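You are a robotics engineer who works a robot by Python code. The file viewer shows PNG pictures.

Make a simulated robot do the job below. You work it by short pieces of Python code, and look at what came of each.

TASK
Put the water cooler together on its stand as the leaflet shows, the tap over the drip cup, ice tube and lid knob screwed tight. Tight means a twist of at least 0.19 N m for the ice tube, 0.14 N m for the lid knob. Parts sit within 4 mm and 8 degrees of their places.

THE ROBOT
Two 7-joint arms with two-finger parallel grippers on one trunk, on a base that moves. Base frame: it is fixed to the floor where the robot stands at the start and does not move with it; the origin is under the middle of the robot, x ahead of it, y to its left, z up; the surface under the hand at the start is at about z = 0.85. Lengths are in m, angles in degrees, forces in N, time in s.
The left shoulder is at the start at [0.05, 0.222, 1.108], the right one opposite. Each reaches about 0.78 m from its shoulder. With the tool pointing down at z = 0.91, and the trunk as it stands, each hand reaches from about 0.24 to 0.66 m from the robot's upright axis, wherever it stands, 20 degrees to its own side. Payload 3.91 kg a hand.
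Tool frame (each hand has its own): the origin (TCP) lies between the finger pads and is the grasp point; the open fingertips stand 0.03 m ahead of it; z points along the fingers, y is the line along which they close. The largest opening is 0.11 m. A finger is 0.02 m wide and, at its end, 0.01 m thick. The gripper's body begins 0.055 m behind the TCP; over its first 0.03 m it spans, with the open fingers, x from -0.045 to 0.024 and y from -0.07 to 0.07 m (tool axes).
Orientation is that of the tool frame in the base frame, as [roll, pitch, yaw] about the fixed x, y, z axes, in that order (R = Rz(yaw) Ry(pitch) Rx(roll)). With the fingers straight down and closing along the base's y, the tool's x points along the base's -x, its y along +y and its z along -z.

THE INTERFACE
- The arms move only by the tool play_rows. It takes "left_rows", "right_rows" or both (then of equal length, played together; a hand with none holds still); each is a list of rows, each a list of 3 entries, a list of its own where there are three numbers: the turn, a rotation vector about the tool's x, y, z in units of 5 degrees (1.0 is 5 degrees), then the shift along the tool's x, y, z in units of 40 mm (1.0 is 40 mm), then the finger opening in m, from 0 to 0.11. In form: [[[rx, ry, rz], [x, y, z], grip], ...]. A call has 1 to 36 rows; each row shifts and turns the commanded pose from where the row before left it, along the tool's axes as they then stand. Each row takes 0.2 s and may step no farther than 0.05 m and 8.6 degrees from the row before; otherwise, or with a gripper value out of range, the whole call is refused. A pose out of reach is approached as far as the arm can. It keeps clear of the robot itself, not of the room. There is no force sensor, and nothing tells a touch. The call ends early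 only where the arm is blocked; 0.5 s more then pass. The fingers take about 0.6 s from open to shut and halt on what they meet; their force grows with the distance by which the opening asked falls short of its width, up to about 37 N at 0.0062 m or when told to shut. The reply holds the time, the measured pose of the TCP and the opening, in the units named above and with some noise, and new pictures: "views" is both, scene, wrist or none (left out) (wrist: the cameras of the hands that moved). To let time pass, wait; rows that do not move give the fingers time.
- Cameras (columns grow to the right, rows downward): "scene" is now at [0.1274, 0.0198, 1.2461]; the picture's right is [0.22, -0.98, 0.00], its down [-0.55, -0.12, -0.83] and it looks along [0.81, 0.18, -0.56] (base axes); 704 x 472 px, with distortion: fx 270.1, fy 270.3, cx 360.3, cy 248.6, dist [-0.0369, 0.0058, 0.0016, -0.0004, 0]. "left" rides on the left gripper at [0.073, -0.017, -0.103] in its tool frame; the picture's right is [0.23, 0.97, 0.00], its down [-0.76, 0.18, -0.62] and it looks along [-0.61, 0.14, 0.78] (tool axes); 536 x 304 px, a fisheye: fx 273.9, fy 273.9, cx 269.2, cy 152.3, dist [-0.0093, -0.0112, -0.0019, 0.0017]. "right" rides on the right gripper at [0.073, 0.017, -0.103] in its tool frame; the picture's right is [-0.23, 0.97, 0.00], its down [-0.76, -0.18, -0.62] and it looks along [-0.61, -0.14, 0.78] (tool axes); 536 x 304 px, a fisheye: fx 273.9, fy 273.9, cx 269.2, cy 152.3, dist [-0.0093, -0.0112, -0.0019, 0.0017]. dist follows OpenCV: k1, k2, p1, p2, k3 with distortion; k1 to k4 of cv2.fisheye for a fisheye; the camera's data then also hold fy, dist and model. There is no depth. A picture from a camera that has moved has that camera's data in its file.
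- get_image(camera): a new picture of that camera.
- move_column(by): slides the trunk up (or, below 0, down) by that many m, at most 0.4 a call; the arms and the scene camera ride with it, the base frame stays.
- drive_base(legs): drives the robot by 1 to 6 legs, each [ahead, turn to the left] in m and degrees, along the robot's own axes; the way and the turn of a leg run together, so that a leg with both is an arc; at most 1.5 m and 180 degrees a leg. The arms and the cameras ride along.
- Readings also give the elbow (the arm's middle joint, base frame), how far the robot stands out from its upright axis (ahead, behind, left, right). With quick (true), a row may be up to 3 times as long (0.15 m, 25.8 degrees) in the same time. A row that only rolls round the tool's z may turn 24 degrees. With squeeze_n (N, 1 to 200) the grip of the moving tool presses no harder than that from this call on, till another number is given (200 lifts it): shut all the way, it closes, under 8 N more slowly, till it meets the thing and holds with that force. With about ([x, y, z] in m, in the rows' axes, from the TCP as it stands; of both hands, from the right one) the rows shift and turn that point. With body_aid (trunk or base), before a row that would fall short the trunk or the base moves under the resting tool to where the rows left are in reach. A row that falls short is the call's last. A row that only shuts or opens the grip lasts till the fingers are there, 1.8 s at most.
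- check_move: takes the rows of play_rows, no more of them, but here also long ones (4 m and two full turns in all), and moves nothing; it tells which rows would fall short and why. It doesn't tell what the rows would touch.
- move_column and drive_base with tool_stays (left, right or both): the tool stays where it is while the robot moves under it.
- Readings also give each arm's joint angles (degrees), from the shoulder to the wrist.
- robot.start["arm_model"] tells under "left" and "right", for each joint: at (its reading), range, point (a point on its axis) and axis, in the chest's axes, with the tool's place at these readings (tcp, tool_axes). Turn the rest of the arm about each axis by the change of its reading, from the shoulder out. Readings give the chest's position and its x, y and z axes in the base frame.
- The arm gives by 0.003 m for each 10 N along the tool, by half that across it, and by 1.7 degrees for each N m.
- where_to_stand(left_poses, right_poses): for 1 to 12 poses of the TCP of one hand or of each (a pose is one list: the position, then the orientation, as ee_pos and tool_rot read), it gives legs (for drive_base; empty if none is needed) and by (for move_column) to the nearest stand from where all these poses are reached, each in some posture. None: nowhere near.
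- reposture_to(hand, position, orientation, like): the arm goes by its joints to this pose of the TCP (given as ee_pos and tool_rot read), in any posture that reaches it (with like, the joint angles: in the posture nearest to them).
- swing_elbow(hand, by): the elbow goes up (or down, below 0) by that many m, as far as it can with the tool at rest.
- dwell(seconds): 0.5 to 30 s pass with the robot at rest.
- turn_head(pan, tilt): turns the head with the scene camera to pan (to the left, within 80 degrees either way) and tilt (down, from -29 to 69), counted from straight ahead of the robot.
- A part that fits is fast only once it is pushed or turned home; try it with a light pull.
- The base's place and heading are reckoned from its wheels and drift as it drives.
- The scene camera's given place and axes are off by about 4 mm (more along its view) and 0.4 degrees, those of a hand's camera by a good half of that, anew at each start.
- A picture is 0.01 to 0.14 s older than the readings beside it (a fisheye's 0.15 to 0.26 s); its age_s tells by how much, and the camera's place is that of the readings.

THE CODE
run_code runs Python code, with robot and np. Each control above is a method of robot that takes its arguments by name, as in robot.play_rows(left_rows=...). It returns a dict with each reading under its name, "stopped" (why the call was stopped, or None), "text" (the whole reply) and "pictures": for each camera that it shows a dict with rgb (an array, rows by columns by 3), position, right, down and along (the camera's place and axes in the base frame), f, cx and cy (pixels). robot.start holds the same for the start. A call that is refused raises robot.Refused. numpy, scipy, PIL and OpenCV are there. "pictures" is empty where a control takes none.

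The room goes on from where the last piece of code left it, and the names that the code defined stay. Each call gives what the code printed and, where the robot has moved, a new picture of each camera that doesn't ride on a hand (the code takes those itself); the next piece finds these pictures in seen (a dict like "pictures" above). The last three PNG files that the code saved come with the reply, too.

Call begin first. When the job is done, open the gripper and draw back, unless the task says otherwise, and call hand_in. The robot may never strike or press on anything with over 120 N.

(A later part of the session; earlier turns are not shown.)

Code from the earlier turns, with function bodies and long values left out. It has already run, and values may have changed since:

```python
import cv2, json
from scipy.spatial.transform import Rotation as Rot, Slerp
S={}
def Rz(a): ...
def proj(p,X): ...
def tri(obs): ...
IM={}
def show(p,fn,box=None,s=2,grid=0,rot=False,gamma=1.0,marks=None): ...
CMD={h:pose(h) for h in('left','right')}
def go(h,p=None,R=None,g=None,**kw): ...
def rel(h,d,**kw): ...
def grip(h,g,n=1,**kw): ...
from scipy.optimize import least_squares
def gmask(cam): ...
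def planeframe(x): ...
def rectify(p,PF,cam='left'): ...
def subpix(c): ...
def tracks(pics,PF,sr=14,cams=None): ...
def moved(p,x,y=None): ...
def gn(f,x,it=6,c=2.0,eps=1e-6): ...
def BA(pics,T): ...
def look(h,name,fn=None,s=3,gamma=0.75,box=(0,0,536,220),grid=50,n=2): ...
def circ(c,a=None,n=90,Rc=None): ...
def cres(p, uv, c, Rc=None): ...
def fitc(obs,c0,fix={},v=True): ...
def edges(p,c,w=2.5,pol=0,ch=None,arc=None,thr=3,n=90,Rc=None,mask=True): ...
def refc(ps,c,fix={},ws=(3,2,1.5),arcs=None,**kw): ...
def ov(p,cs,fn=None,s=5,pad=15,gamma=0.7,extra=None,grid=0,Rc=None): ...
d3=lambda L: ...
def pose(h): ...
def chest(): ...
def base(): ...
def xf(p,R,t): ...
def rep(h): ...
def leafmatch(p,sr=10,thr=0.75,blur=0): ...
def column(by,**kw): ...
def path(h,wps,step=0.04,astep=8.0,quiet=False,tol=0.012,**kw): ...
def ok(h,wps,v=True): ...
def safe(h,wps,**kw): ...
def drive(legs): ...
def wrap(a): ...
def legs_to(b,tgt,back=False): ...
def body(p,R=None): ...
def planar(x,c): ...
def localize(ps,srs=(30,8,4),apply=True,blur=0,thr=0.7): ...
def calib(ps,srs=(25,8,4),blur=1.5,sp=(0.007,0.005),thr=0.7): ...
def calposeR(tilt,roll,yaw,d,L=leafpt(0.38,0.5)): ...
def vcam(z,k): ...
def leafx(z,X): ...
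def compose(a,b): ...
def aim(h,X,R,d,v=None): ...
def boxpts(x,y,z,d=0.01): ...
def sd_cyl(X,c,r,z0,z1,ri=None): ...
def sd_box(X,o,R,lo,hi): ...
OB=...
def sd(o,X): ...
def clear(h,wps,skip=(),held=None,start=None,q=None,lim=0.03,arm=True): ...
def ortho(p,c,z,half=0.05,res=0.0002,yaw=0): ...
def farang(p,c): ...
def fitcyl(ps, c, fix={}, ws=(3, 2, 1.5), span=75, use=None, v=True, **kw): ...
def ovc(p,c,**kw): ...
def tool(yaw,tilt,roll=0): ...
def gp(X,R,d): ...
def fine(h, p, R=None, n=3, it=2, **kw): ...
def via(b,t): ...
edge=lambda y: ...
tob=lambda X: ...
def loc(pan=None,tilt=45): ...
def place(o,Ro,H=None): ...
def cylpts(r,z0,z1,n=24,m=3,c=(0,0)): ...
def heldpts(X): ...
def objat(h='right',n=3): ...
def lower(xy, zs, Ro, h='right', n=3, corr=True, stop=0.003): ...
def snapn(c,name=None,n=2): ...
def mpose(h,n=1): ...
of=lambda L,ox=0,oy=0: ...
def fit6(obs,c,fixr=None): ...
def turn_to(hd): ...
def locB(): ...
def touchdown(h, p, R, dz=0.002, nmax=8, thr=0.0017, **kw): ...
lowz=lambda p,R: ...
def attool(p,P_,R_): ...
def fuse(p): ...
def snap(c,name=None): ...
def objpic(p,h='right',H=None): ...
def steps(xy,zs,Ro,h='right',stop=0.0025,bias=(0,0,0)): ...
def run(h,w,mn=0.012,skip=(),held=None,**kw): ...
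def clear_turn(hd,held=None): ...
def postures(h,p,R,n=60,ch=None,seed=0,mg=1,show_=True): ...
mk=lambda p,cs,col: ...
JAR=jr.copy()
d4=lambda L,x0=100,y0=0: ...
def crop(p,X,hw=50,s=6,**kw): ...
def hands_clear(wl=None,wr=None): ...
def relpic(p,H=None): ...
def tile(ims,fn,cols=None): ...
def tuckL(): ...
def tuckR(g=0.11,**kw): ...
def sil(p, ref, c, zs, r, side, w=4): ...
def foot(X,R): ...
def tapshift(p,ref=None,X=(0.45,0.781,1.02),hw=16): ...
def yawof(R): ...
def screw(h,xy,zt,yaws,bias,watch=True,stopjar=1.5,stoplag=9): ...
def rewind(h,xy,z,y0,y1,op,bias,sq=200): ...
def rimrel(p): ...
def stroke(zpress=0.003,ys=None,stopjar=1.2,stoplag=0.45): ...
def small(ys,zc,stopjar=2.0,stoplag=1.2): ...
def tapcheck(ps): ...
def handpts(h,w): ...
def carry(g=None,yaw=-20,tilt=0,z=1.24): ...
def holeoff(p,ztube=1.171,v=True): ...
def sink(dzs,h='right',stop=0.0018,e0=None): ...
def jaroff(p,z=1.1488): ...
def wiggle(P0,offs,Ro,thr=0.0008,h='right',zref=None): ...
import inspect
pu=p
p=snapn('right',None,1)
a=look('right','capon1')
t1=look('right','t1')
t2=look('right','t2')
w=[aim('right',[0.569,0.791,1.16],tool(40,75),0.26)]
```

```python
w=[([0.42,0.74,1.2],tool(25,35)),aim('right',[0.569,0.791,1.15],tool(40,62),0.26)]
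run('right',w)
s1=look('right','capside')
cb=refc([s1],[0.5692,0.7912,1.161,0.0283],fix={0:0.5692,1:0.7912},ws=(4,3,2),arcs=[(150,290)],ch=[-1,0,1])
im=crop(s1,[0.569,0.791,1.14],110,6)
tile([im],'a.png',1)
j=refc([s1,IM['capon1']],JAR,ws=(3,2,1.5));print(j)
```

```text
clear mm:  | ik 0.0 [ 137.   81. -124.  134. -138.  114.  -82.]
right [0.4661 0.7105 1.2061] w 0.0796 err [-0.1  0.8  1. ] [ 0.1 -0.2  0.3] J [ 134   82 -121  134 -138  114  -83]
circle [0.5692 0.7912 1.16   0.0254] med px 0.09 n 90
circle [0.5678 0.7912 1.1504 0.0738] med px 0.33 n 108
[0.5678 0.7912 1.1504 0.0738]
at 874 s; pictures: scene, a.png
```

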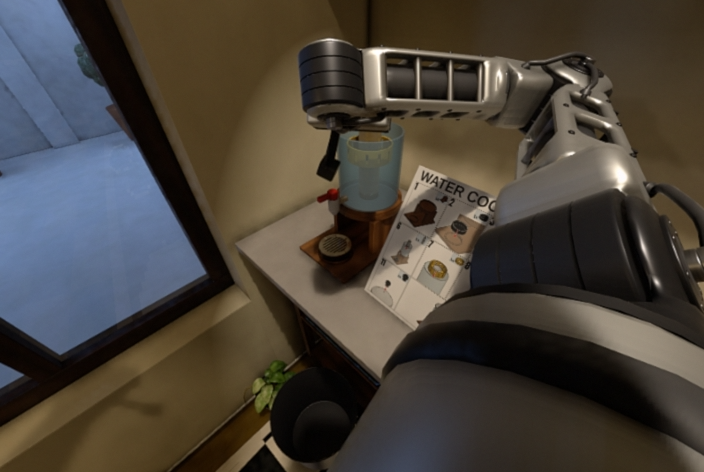

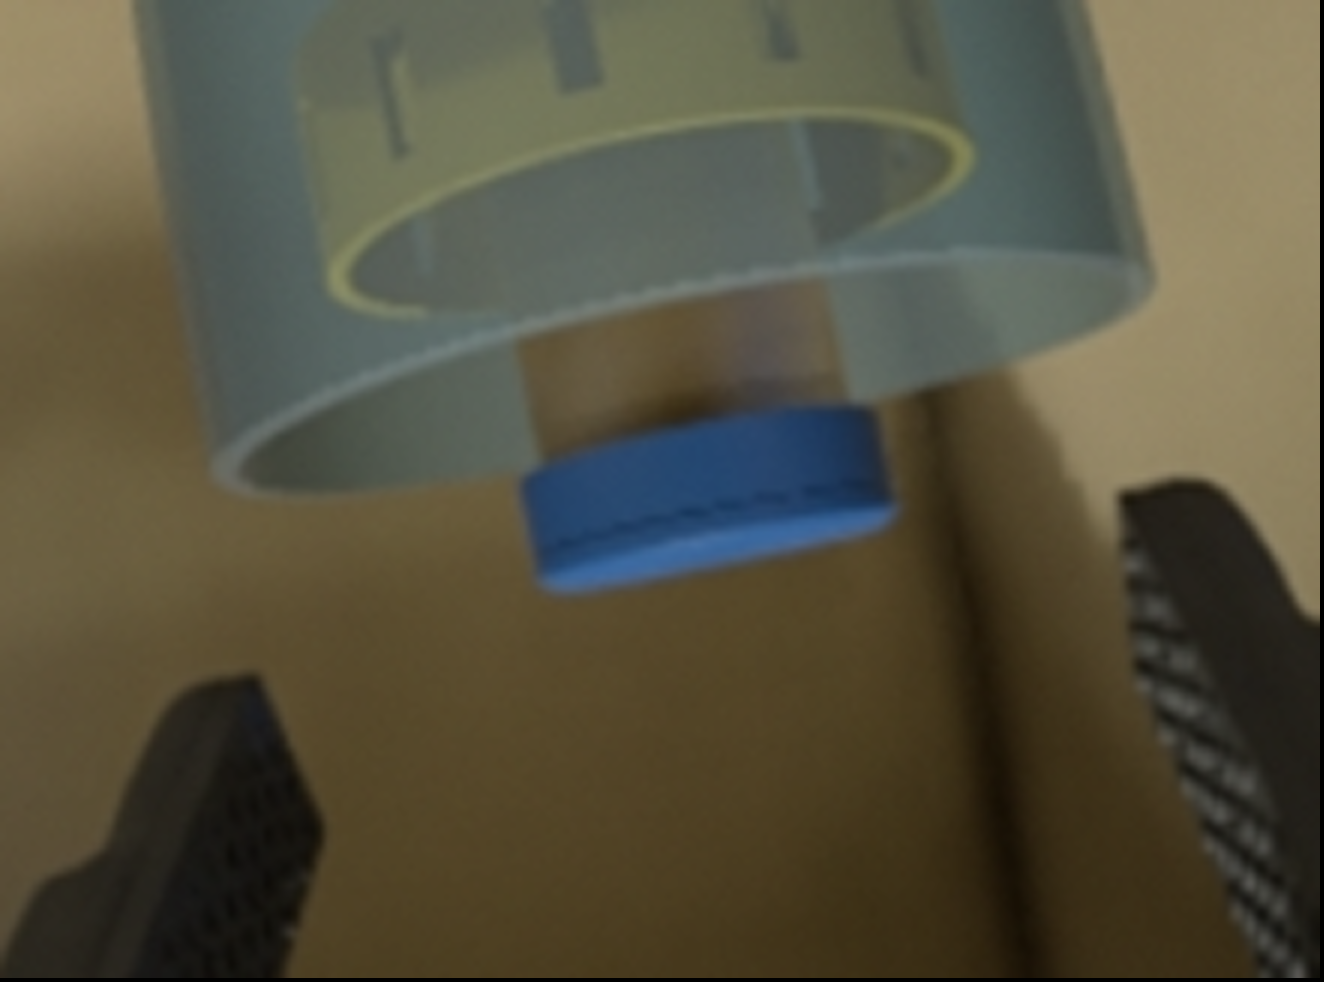

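```python
JC=np.array([0.5692,0.7922])
def wallpose(yaw,z,r=0.0732,c=None):
    c=JC if c is None else c
    return np.r_[c+r*np.array([np.sin(np.radians(yaw)),-np.cos(np.radians(yaw))]),z],tool(yaw,0)
w=[([0.42,0.74,1.23],tool(25,35)),([0.48,0.73,1.245],tool(10,0),0.024),wallpose(4,1.245),wallpose(4,1.19)]
run('right',w)
a=look('right','pw');
j=refc([a],JAR,fix={2:JAR[2],3:JAR[3]},ws=(4,3,2));
show(a,'a.png',s=3,gamma=0.75,box=(0,0,536,220),grid=50)
```

```text
clear mm: jar/fing 14, cap/fing 18, tube/fing 26 | ik 0.0 [ 159.   81. -140.   79.  -85.  110.  -86.]
right [0.5747 0.72   1.1891] w 0.024 err [ 0.4  0.9 -0.9] [-0.2 -0.1  0.2] J [ 146   83 -125   79  -88  112  -86]
circle [0.5704 0.7922 1.1488 0.0753] med px 0.33 n 42
at 878 s; pictures: scene, a.png
```

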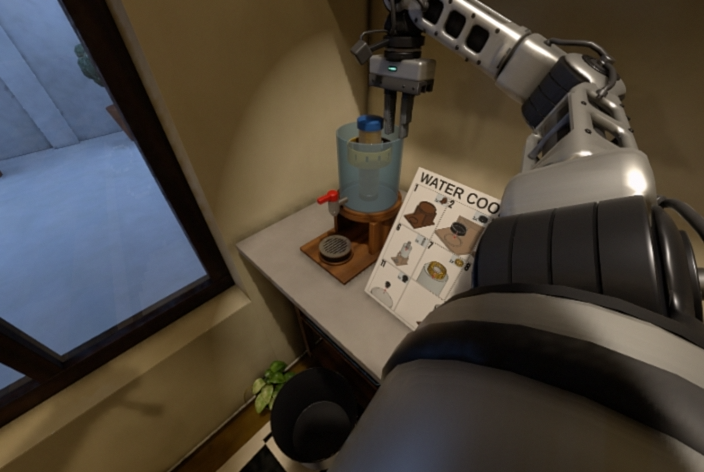

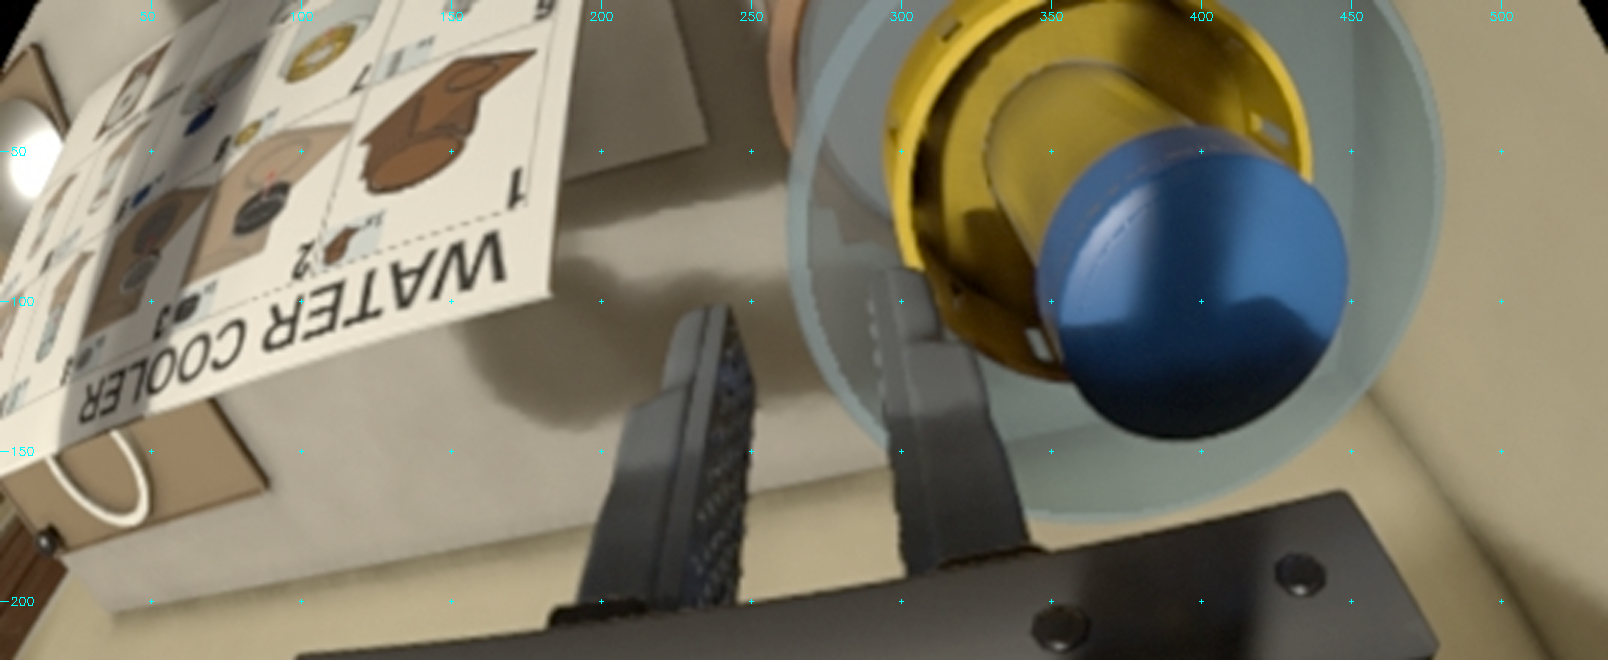

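```python
JC=np.array([0.5697,0.7922])
run('right',[wallpose(4,1.163)],mn=0.003,step=0.015)
m0=mpose('right')
grip('right',0,squeeze_n=30)
m1=mpose('right');print(np.round((m1[0]-m0[0])*1000,1),yawof(m1[1]),yawof(m0[1]))
for y in [5,6,7,7.5]:
    go('right',*wallpose(y,1.163),quiet=True);m=mpose('right');print(y,round(yawof(m[1]),2),np.round((m[0]-CMD['right'][0])*1000,1),S['right_gripper_width'])
grip('right',0.024,squeeze_n=200)
run('right',[wallpose(7.5,1.2),wallpose(7.5,1.245),([0.47,0.775,1.25],tool(10,0),0.08),([0.44,0.77,1.2],tool(4,0))],mn=0.003);t1=look('right','t1')
run('right',[([0.40,0.775,1.15],tool(4,8))]);t2=look('right','t2')
tapcheck([t1,t2])
tile([crop(t1,[0.46,0.785,0.97],70,5),crop(t2,[0.46,0.785,0.97],70,5)],'a.png',2)
```

```text
clear mm: yellow/fing 8, jar/fing 8, cap/fing 16, tube/fing 22 | ik 0.0 [ 145.   86. -126.   82.  -89.  109.  -85.]
right [0.5748 0.7208 1.1631] w 0.024 err [0.  1.7 0.1] [-0.3 -0.1  0.1] J [ 144   85 -125   81  -89  109  -85]
grip right 0.004
[ 0.1 -0.3  0. ] 3.8672154807386665 4.067215480738678
5 4.77 [-0.5 -0.1 -0.3] 0.004
6 5.87 [-0.8 -0.1  0.2] 0.004
7 6.97 [-0.1  0.1  0.5] 0.004
7.5 7.17 [-0.6 -0.   0.5] 0.004
grip right 0.0242
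clear mm: jar/fing 9, cap/fing 16, tube/fing 23, yellow/fing 26 | ik 0.0 [ 144.   63. -135.   82.  -69.   98.  -69.]
right [0.4405 0.7692 1.1995] w 0.0796 err [ 0.5 -0.8 -0.5] [0.2 0.1 0.1] J [ 138   64 -126   82  -72  101  -68]
clear mm:  | ik 0.0 [ 133.   60. -129.   89.  -77.   94.  -58.]
right [0.3998 0.7751 1.1495] w 0.0796 err [-0.2  0.1 -0.5] [ 0.  -0.3 -0. ] J [ 130   60 -126   89  -78   95  -58]
circle [0.4481 0.7852 0.8938 0.041 ] med px 0.13 n 46
circle [0.4582 0.7858 1.0405 0.0115] med px 0.24 n 90
circle [0.5707 0.7927 0.9871 0.0862] med px 0.13 n 66
  cup dir 3.48 tap dir 3.49
circle [0.4484 0.7841 0.8938 0.041 ] med px 0.05 n 90
circle [0.4583 0.7845 1.0405 0.0115] med px 0.18 n 90
circle [0.5706 0.7923 0.9871 0.0862] med px 0.31 n 71
  cup dir 3.81 tap dir 3.95
at 889 s; pictures: scene, a.png
```

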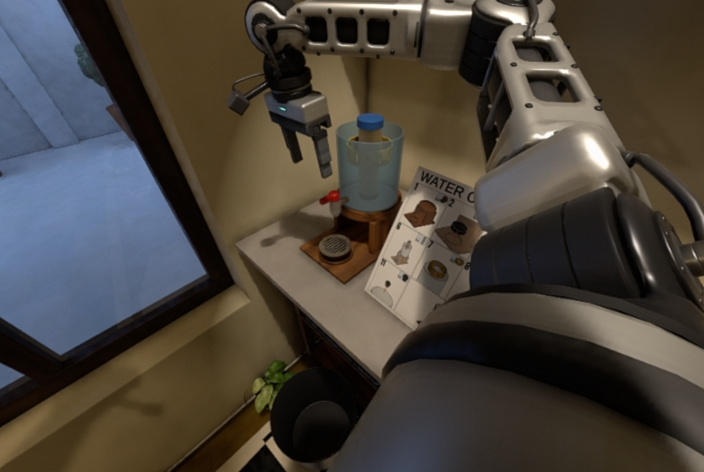

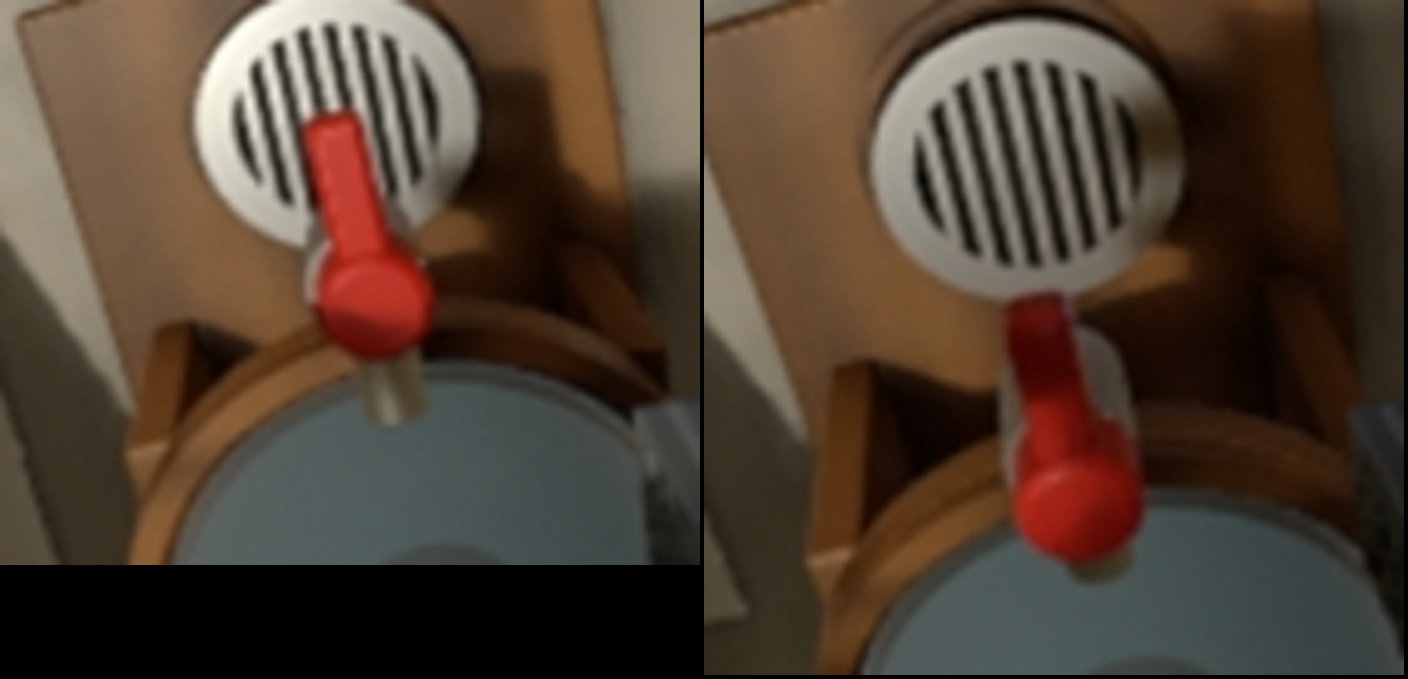

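```python
OB['tap']=('c',np.array([0.4577,0.785]),0.013,0.975,1.042)
print(list(IM.keys()))
```

```text
['L1', 'L2', 'L3', 'L4', 'L5', 'L6', 'H1', 'H2', 'H3', 'H4', 'F1', 'F2', 'H5', 'F3', 'F4', 'T1', 'T2', 'T3', 'C0', 'C1', 'C2', 'C3', 'C4', 'C5', 'C6', 'C7', 'C8', 'F5', 'U1', 'S0', 'S1', 'S2', 'S3', 'U2', 'U3', 'G1', 'G2', 'G3', 'G4', 'G6', 'R0', 'R1', 'R2', 'R3', 'R5', 'S4', 'S5', 'Q1', 'Q2', 'Q3', 'K1', 'K2', 'B1', 'F6', 'F7', 'B2', 'K3', 'K4', 'K5', 'K6', 'K7', 'K8', 'K9', 'Q4', 'Q5', 'Q6', 'Q7', 'Q8', 'K10', 'K11', 'K12', 'K13', 'K14', 'K15', 'J1', 'J2', 'J3', 'J4', 'J5', 'J6', 'J7', 'J8', 'J9', 'J10', 'J11', 'J12', 'J13', 'J14', 'J15', 'U4', 'U5', 'U6', 'U7', 'H6', 'H7', 'H8', 'H9', 'H10', 'H11', 'H12', 'H13', 'H14', 'H15', 'H16', 'H17', 'H18', 'H19', 'H20', 'H21', 'H22', 'H23', 'H24', 'U8', 'U9', 'U10', 'TapRef', 'U11', 'U12', 'U13', 'Y1', 'Y2', 'Y3', 'Y4', 'Y5', 'Y6', 'Y7', 'Y8', 'Y9', 'C10', 'C11', 'C12', 'C13', 'C14', 'C15', 'C16', 'C17', 'capon1', 't1', 't2', 'capside', 'pw']
at 889 s; pictures: none, as the robot has not moved
```

```python
tuckR()
print(clear_turn(25))
turn_to(25);p=loc(pan=5)
print(base())
o=OB['leaflet'];Lo,LR=o[1],o[2]
def leafimg(p,u0,u1,v0,v1,res=0.0002):
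    U,V=np.meshgrid(np.arange(u0,u1,res),np.arange(v0,v1,res));X=Lo+U.ravel()[:,None]*LR[:,0]+V.ravel()[:,None]*LR[:,1]
    uv=proj(p,X).reshape(*U.shape,2).astype(np.float32);return cv2.remap(p['rgb'],uv[...,0],uv[...,1],cv2.INTER_CUBIC)
from PIL import Image
Image.fromarray(leafimg(p,0,0.41,0,0.315,0.0004)).save('a.png')
```

```text
clear mm:  | ik 0.0 [ 143.   50. -108.  126.  -74.   92.  -90.]
right [0.2201 0.6435 1.2409] w 0.1096 err [-1.2  0.4  0.9] [-0.2  0.   0.3] J [ 143   50 -107  126  -74   92  -90]
turn clear: leaflet/rightfing 96, shelf/rightarm 102, leaflet/rightarm 167, leaflet/rightbody 180
0.09621525499906433
drive None  [ 0.1162  0.2417 24.9672]
loc dx,dy mm [-0.8986  0.7629] deg 1.267 n 266 med 0.07
base [ 0.1153  0.2425 26.234 ]
[ 0.1153  0.2425 26.234 ]
at 899 s; pictures: scene, a.png
```

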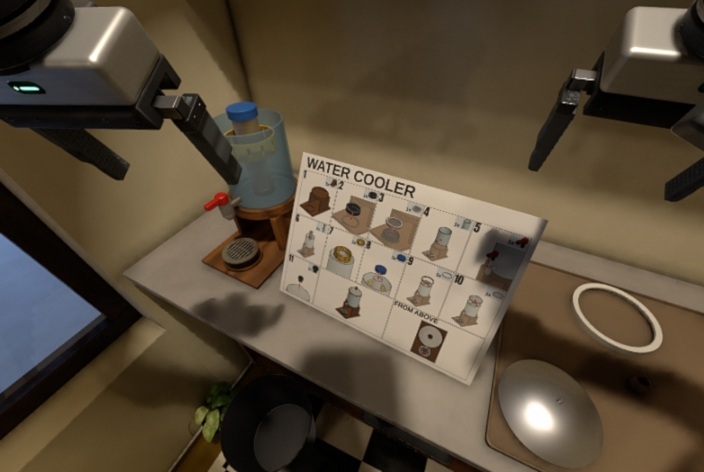

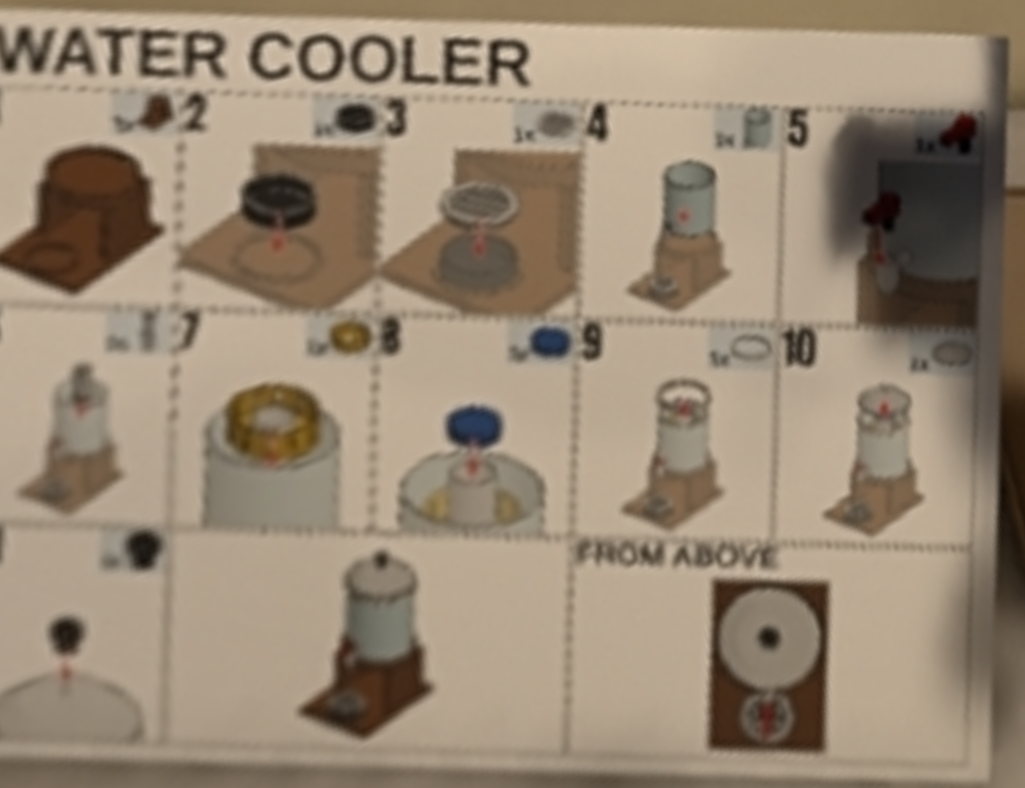

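```python
GK=np.array([0.731,0.003,0.868]);LD=np.array([0.4753,0.1061,0.875])
w=[([0.56,0.0,1.15],tool(0,5)),aim('right',GK,tool(0,0),0.26)]
print(w[-1][0]);run('right',w);g1=look('right','GA1')
w=[aim('right',GK,tool(-10,45),0.26)]
print(w[-1][0]);run('right',w);g2=look('right','GA2')
tile([crop(g1,GK,110,4),crop(g2,GK,110,4)],'a.png',2)
```

```text
[0.7182 0.0068 1.0095]
clear mm:  | ik 0.0 [ 114.   71. -128.   82.  -80.   76. -146.]
right [0.7179 0.0076 1.0112] w 0.1096 err [-0.3  0.8  1.7] [-0.2 -0.2  0.1] J [ 110   72 -122   82  -82   78 -146]
[0.6242 0.0257 0.959 ]
clear mm:  | ik 0.0 [ 100.   90. -133.  132. -163.   68.  -77.]
right [0.6255 0.0248 0.9598] w 0.1096 err [ 1.3 -0.9  0.8] [-0.2 -0.2 -0.2] J [  99   90 -133  132 -163   69  -76]
at 905 s; pictures: scene, a.png
```

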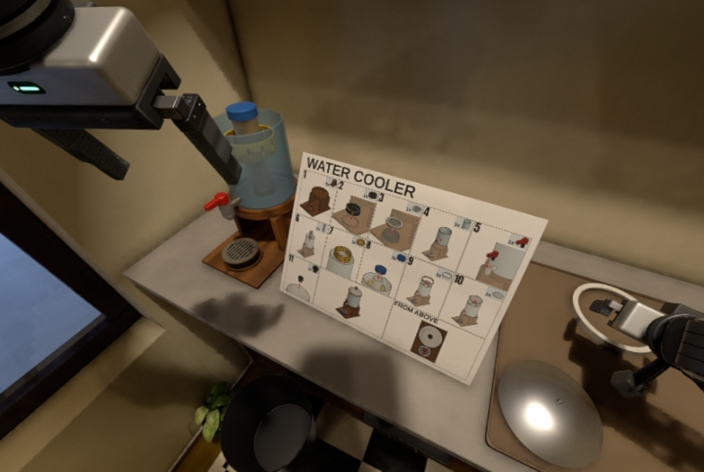

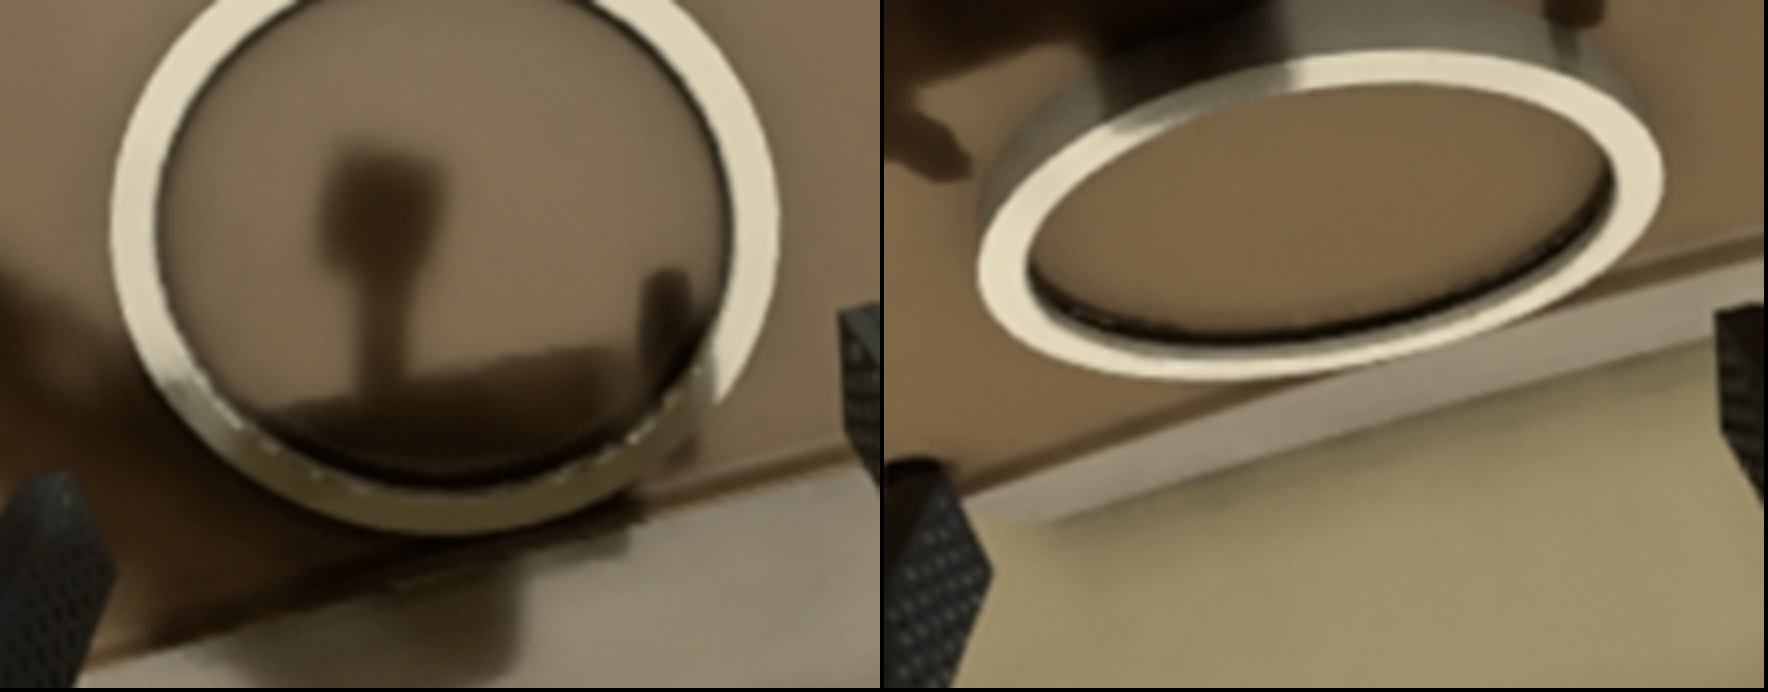

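```python
w=[([0.66,0.0,1.02],tool(20,20)),aim('right',GK+[0,0,-0.0],tool(55,22),0.27,v=[-0.45,-0.1,0.89])]
print(w[-1][0]);run('right',w);g3=look('right','GA3')
go_=refc([g1,g2,g3],[0.731,0.003,0.868,0.0804],ws=(5,3,2),pol=-1)
gi_=refc([g1,g2,g3],[go_[0],go_[1],go_[2],0.069],ws=(3,2,1.5),pol=1)
gb_=refc([g2],[go_[0],go_[1],0.855,go_[3]],fix={0:go_[0],1:go_[1],3:go_[3]},ws=(3,2,1.5),arcs=[(110,230)])
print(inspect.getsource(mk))
tile([crop(q,GK,110,4,marks=mk(q,[go_,gi_,gb_])) for q in (g2,g3)],'a.png',2)
```

```text
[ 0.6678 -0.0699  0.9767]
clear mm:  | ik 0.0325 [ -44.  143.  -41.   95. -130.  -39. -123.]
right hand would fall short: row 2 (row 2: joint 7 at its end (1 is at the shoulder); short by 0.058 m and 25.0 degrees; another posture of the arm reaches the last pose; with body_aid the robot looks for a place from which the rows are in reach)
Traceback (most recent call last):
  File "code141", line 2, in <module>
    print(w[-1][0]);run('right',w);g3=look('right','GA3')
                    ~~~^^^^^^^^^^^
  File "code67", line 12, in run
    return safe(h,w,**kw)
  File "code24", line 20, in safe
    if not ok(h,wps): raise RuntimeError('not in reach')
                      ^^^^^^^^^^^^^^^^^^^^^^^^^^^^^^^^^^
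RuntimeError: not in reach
at 905 s; pictures: scene
```

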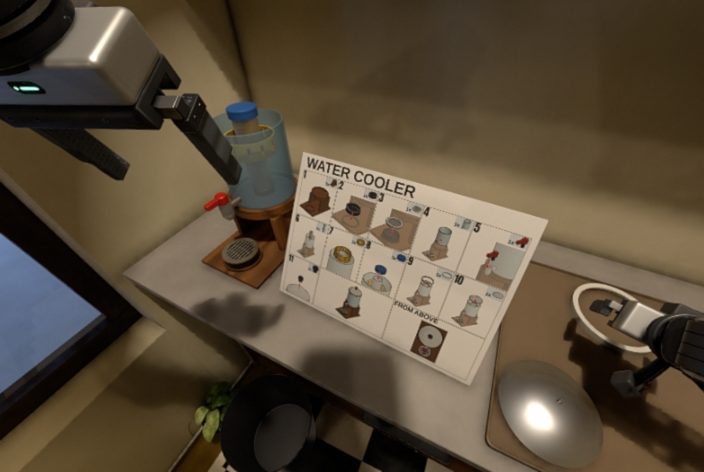

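```python
w=[([0.66,0.02,1.02],tool(-30,20)),aim('right',GK,tool(-70,12),0.27,v=[-0.45,-0.1,0.89])]
print(w[-1][0]);run('right',w);g3=look('right','GA3')
go_=refc([g1,g2,g3],[0.731,0.003,0.868,0.0804],ws=(5,3,2),pol=-1)
gi_=refc([g1,g2,g3],[go_[0],go_[1],go_[2],0.069],ws=(3,2,1.5),pol=1)
gb_=refc([g2],[go_[0],go_[1],0.855,go_[3]],fix={0:go_[0],1:go_[1],3:go_[3]},ws=(3,2,1.5),arcs=[(110,230)])
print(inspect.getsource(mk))
tile([crop(q,GK,110,4,marks=mk(q,[go_,gi_,gb_])) for q in (g2,g3)],'a.png',2)
```

```text
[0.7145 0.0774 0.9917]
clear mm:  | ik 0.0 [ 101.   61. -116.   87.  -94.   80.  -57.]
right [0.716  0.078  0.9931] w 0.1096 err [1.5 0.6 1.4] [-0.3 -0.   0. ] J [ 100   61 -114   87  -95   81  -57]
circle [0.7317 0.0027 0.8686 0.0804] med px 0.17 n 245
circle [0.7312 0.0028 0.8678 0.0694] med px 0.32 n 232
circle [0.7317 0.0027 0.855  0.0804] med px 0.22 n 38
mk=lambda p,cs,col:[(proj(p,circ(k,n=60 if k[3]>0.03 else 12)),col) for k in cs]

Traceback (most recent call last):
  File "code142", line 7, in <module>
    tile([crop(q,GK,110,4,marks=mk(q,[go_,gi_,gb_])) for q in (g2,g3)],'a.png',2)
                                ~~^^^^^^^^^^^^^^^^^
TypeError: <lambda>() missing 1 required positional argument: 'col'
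at 908 s; pictures: scene
```

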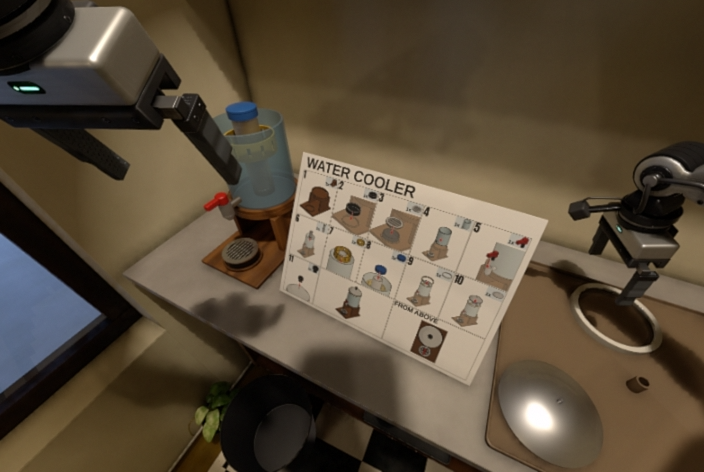

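```python
GC=np.array([0.7315,0.0028]);OB['gasket']=('c',GC,0.0804,0.85,0.8685,0.0694)
w=[wallpose(-74,0.96,0.0746,GC)+(0.034,),wallpose(-74,0.91,0.0746,GC)]
run('right',w,mn=0.008);g4=look('right','GA4')
c=refc([g4],go_,fix={2:0.8683,3:0.0804},ws=(4,3,2),pol=-1);c2=refc([g4],gi_,fix={2:0.8683,3:0.0694},ws=(4,3,2),pol=1)
show(g4,'a.png',s=3,gamma=0.75,box=(0,0,536,220),grid=50,marks=mk(g4,[c,c2],(255,0,0)))
```

```text
clear mm: gasket/fing 16, tray/fing 25 | ik 0.0 [  93.   80. -118.   93.  -91.   64.  -67.]
right [ 0.6599 -0.019   0.9115] w 0.034 err [ 0.1 -1.3  1.5] [-0.2 -0.4  0.2] J [  91   81 -116   93  -92   65  -68]
circle [0.7324 0.0019 0.8683 0.0804] med px 0.52 n 42
circle [0.7321 0.0029 0.8683 0.0694] med px 0.26 n 44
at 910 s; pictures: scene, a.png
```

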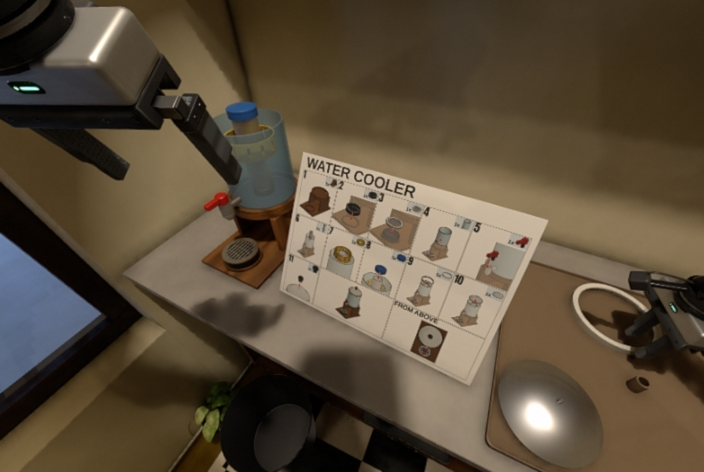

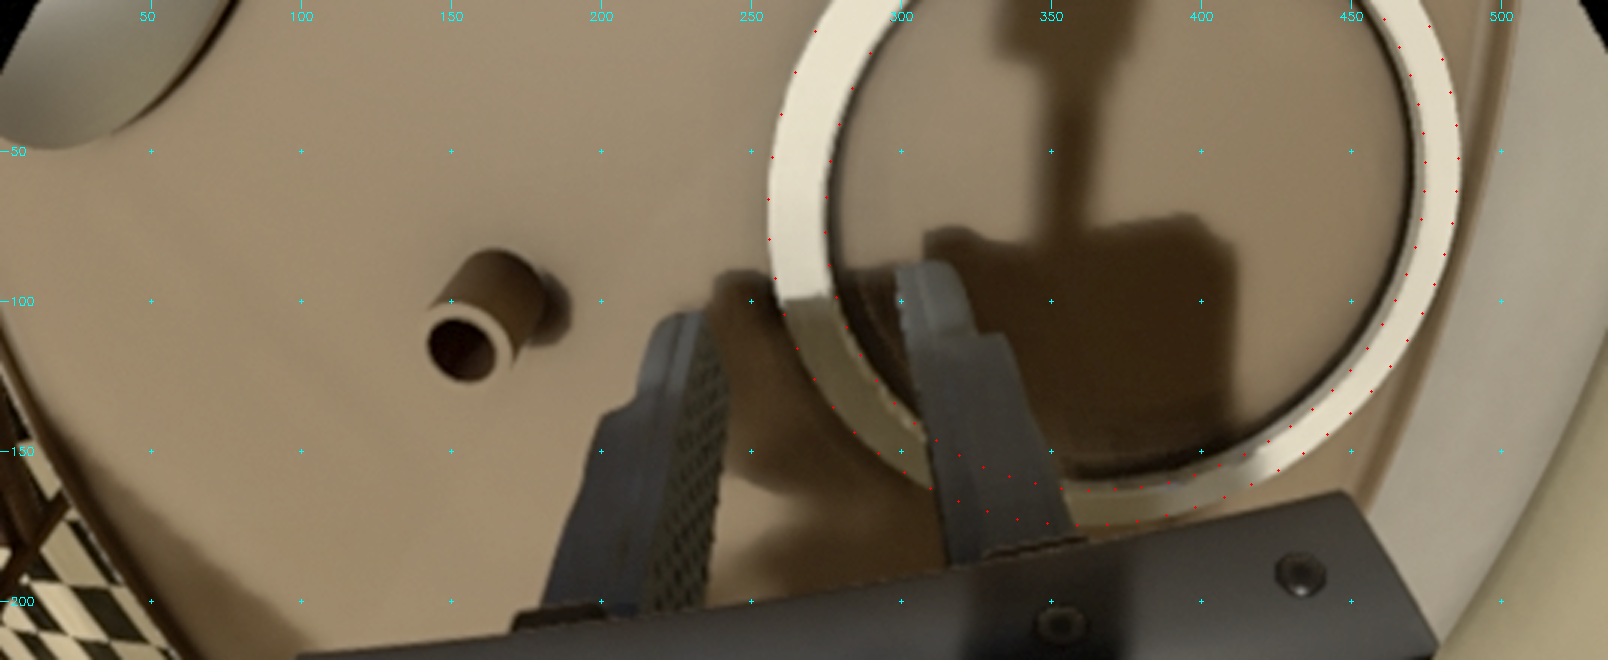

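```python
GC=np.array([0.7320,0.0028])
go('right',*wallpose(-74,0.895,0.0746,GC),step=0.015)
go('right',*wallpose(-74,0.8860,0.0746,GC),step=0.006)
grip('right',0,squeeze_n=30)
g5=look('right','GA5');print(g5['rightP'])
rel('right',[0,0,0.01],step=0.006);rel('right',[0,0,0.05],step=0.02)
g6=look('right','GA6');print(S['right_gripper_width'])
del OB['gasket']
def gfit(p,H):
    q=objpic(p,H=H);c=np.array([0,0,0.0133,0.0804]);ci=np.array([0,0,0.0133,0.0694]);Rc=np.eye(3)
    x=np.r_[c[:3],0,0]
    for w in (4,2.5,1.5):
        Rc=Rot.from_rotvec([x[3],x[4],0]).as_matrix()
        Eo=edges(q,[*x[:3],0.0804],w,pol=-1,n=180,Rc=Rc);Ei=edges(q,[*x[:3],0.0694],w,pol=1,n=180,Rc=Rc)
        f=lambda x:np.concatenate([cres(q,E,[*x[:3],r],Rot.from_rotvec([x[3],x[4],0]).as_matrix()) for E,r in((Eo,0.0804),(Ei,0.0694))])
        s=least_squares(f,x,loss='cauchy',f_scale=0.4,x_scale=0.001);x=s.x
    print('gasket',np.round(x[:3]*1000,1),'tilt',np.degrees(x[3:]).round(2),'med',np.median(np.abs(s.fun)).round(2),len(s.fun));return x,q
Rg=g5['rightR'];HELD=(Rg.T@(np.r_[GC,0.855]-g5['rightP']),np.diag([-1.,1,-1]));print(HELD[0])
x5,q5=gfit(g5,HELD);x6,q6=gfit(g6,HELD)
show(g5,'a.png',s=3,gamma=0.75,box=(0,0,536,220),grid=50);show(g6,'b.png',s=3,gamma=0.75,box=(0,0,536,220),grid=50)
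```

```text
right [ 0.6601 -0.0174  0.8964] w 0.034 err [-0.2  0.3  1.4] [-0.2 -0.4  0.2] J [  89   79 -116   92  -91   62  -68]
right [ 0.6606 -0.0185  0.8872] w 0.034 err [ 0.3 -0.8  1.2] [-0.2 -0.4  0.2] J [  88   78 -117   91  -91   61  -68]
grip right 0.0102
[ 0.6608 -0.018   0.8875]
right [ 0.6609 -0.0192  0.8975] w 0.0102 err [ 0.6 -1.5  1.5] [-0.2 -0.2 -0.2] J [  88   79 -116   91  -91   63  -67]
right [ 0.6614 -0.0199  0.9471] w 0.0102 err [ 1.1 -2.1  1.1] [-0.2 -0.2 -0.2] J [  93   83 -111   95  -92   72  -68]
0.0102
[0.0005 0.0741 0.0326]
gasket [ 0.1  0.9 12.9] tilt [0.76 0.2 ] med 0.29 142
gasket [ 0.4  1.  12.1] tilt [1.33 0.61] med 0.24 135
at 915 s; pictures: scene, a.png, b.png
```

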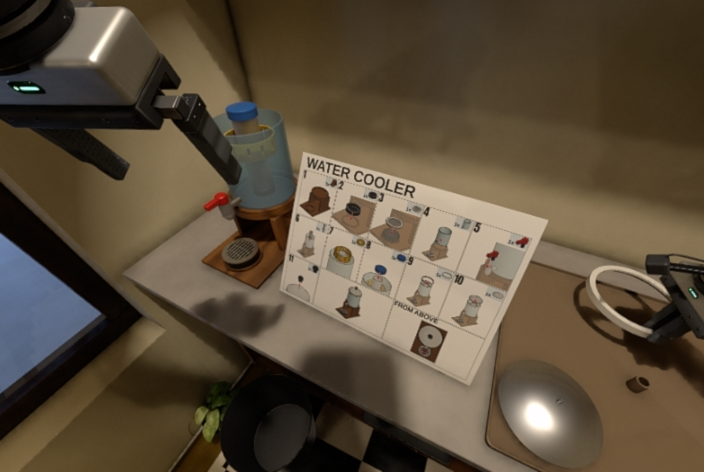

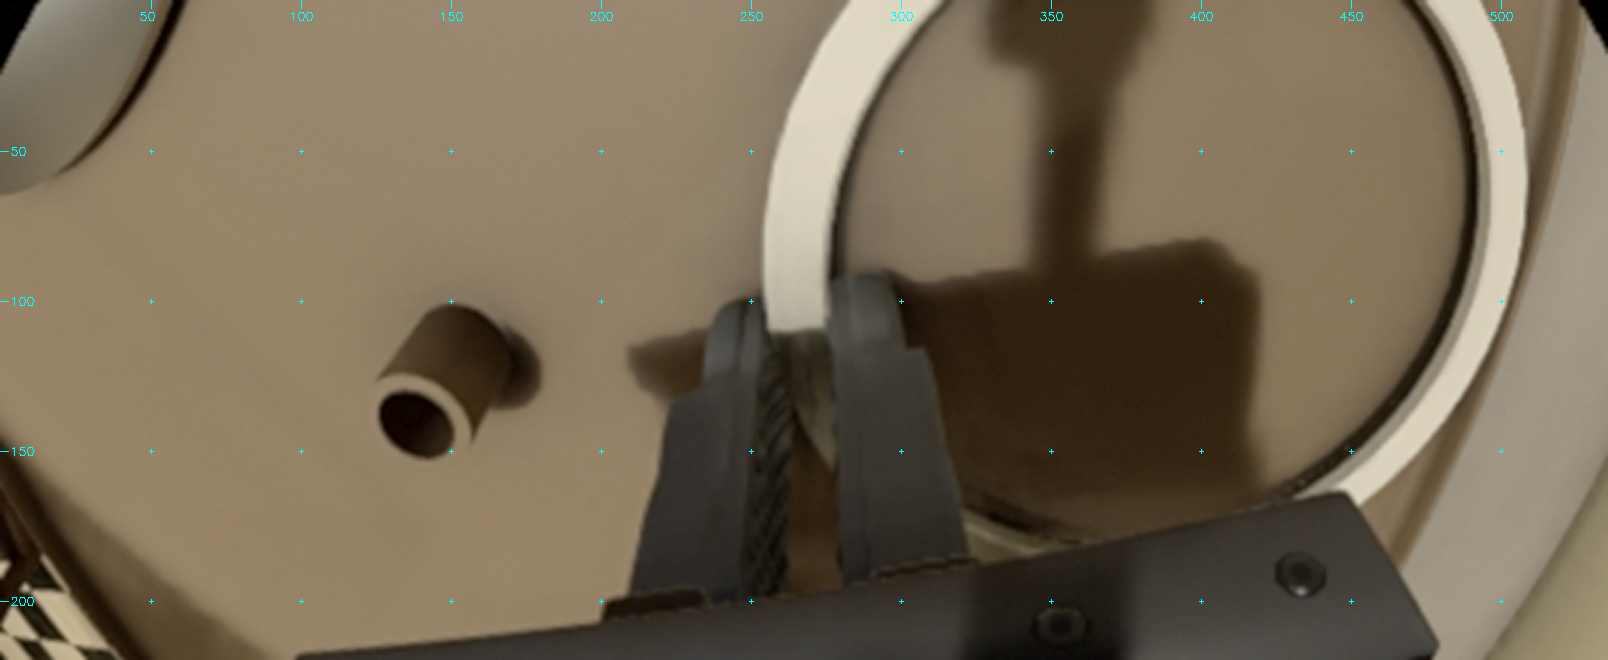

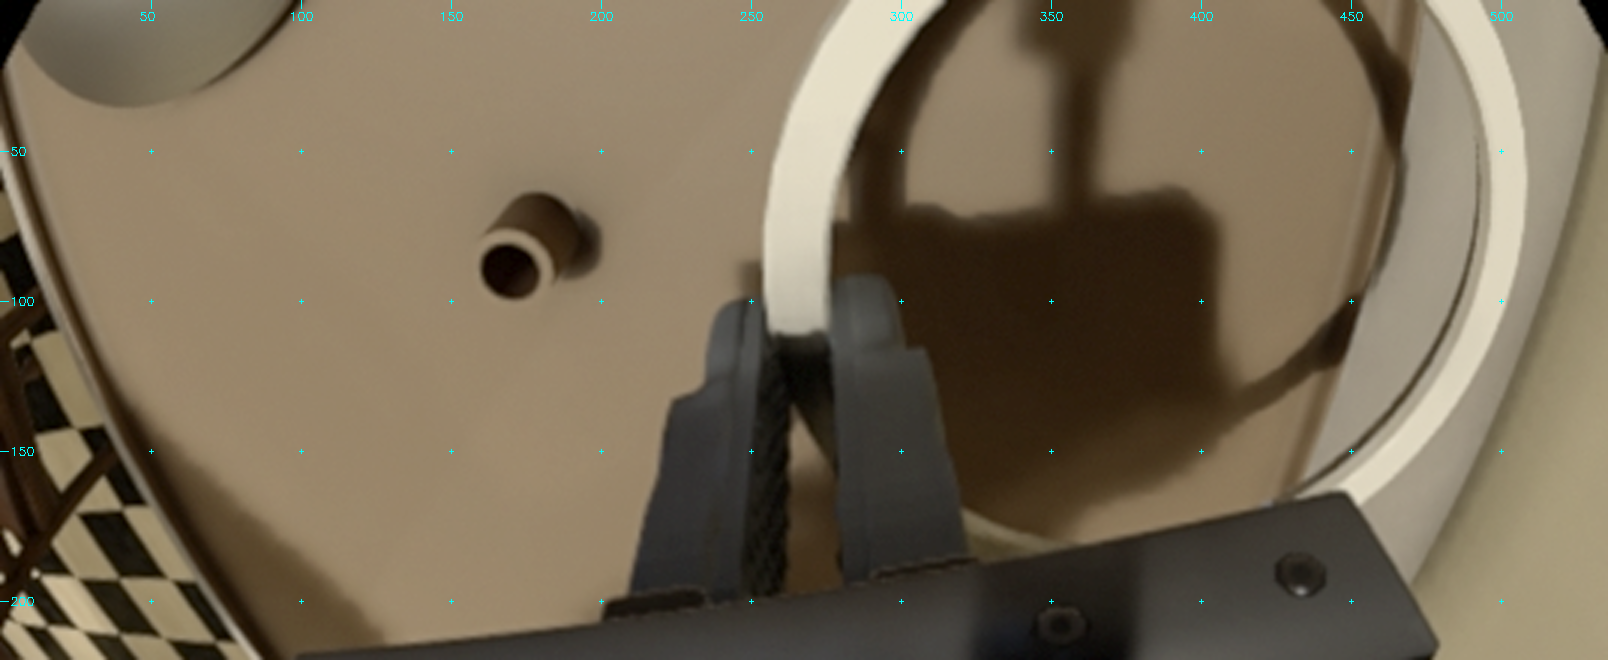

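```python
HELD=(np.array([0.0004,0.075,0.033]),np.diag([-1.,1,-1]))
hp=heldpts(np.vstack([cylpts(0.0804,0,0.0133,n=48,m=2),cylpts(0.0694,0.009,0.0133,n=48,m=2)]))
run('right',[([0.62,-0.01,1.10],tool(-74,0))],held=hp)
carry(yaw=-90,z=1.25)
assert clear_turn(105,hp)>0.03
turn_to(105);p=locB();print(base())
g7=look('right','GA7');x7,q7=gfit(g7,HELD)
```

```text
clear mm:  | ik 0.0 [108.  90. -97. 108. -87. 101. -62.]
right [ 0.6223 -0.0102  1.1   ] w 0.0102 err [ 2.3 -0.2 -0. ] [-0.2 -0.2 -0.2] J [106  90 -94 108 -87 101 -62]
clear mm: leaflet/held 24 | ik 0.0 [117.  46. -86.  99. -66. 110. -31.]
right [0.5635 0.2394 1.2501] w 0.0102 err [ 1.  -0.5  0.1] [-0.  -0.1  0.1] J [122  46 -92  99 -64 107 -33]
turn clear: jar/rightheld 80, leaflet/rightheld 88, leaflet/rightfing 92, cap/rightheld 96
drive None  [  0.1133   0.2475 105.534 ]
loc dx,dy mm [ 1.0331 -0.6743] deg -1.738 n 84 med 0.1
base [  0.1144   0.2468 103.7958]
[  0.1144   0.2468 103.7958]
gasket [ 0.2  0.3 12.8] tilt [1.21 0.41] med 0.23 109
at 926 s; pictures: scene
```

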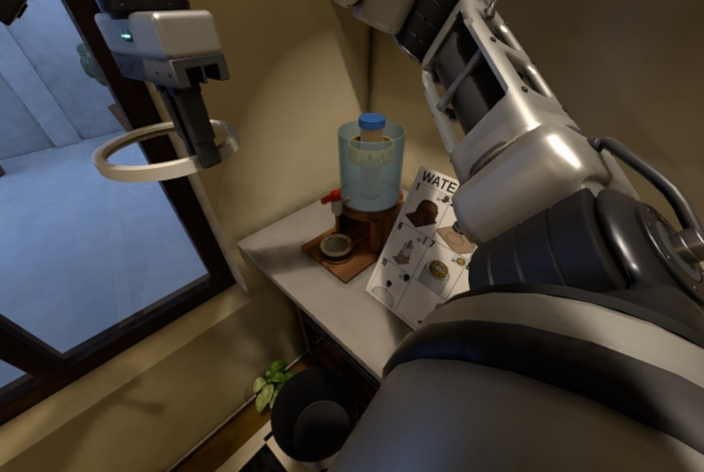

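```python
Ro=Rz(4);JC=np.array([0.5695,0.7925])
run('right',[place(np.r_[JC,1.215],Ro),place(np.r_[JC,1.175],Ro)],held=hp)
def jaroff2(p,z=1.1488,arcs=None,fixz=False):
    q=objpic(p);zo=(p['rightP']+p['rightR']@HELD[0])[2];c=np.array([0,0,z-zo,0.0753])
    return c,q
a=look('right','GA8');c,q=jaroff2(a)
show(a,'a.png',s=3,gamma=0.75,box=(0,0,536,220),grid=50,marks=mk(q,[c],(255,0,0)))
```

```text
clear mm: jar/held 26, jar/fing 29 | ik 0.0 [ 162.   79. -142.   77.  -84.  112.  -86.]
right [0.5767 0.7179 1.2075] w 0.0102 err [ 1.6  0.2 -0.5] [-0.2  0.2  0.1] J [ 152   81 -129   77  -87  114  -87]
at 929 s; pictures: scene, a.png
```

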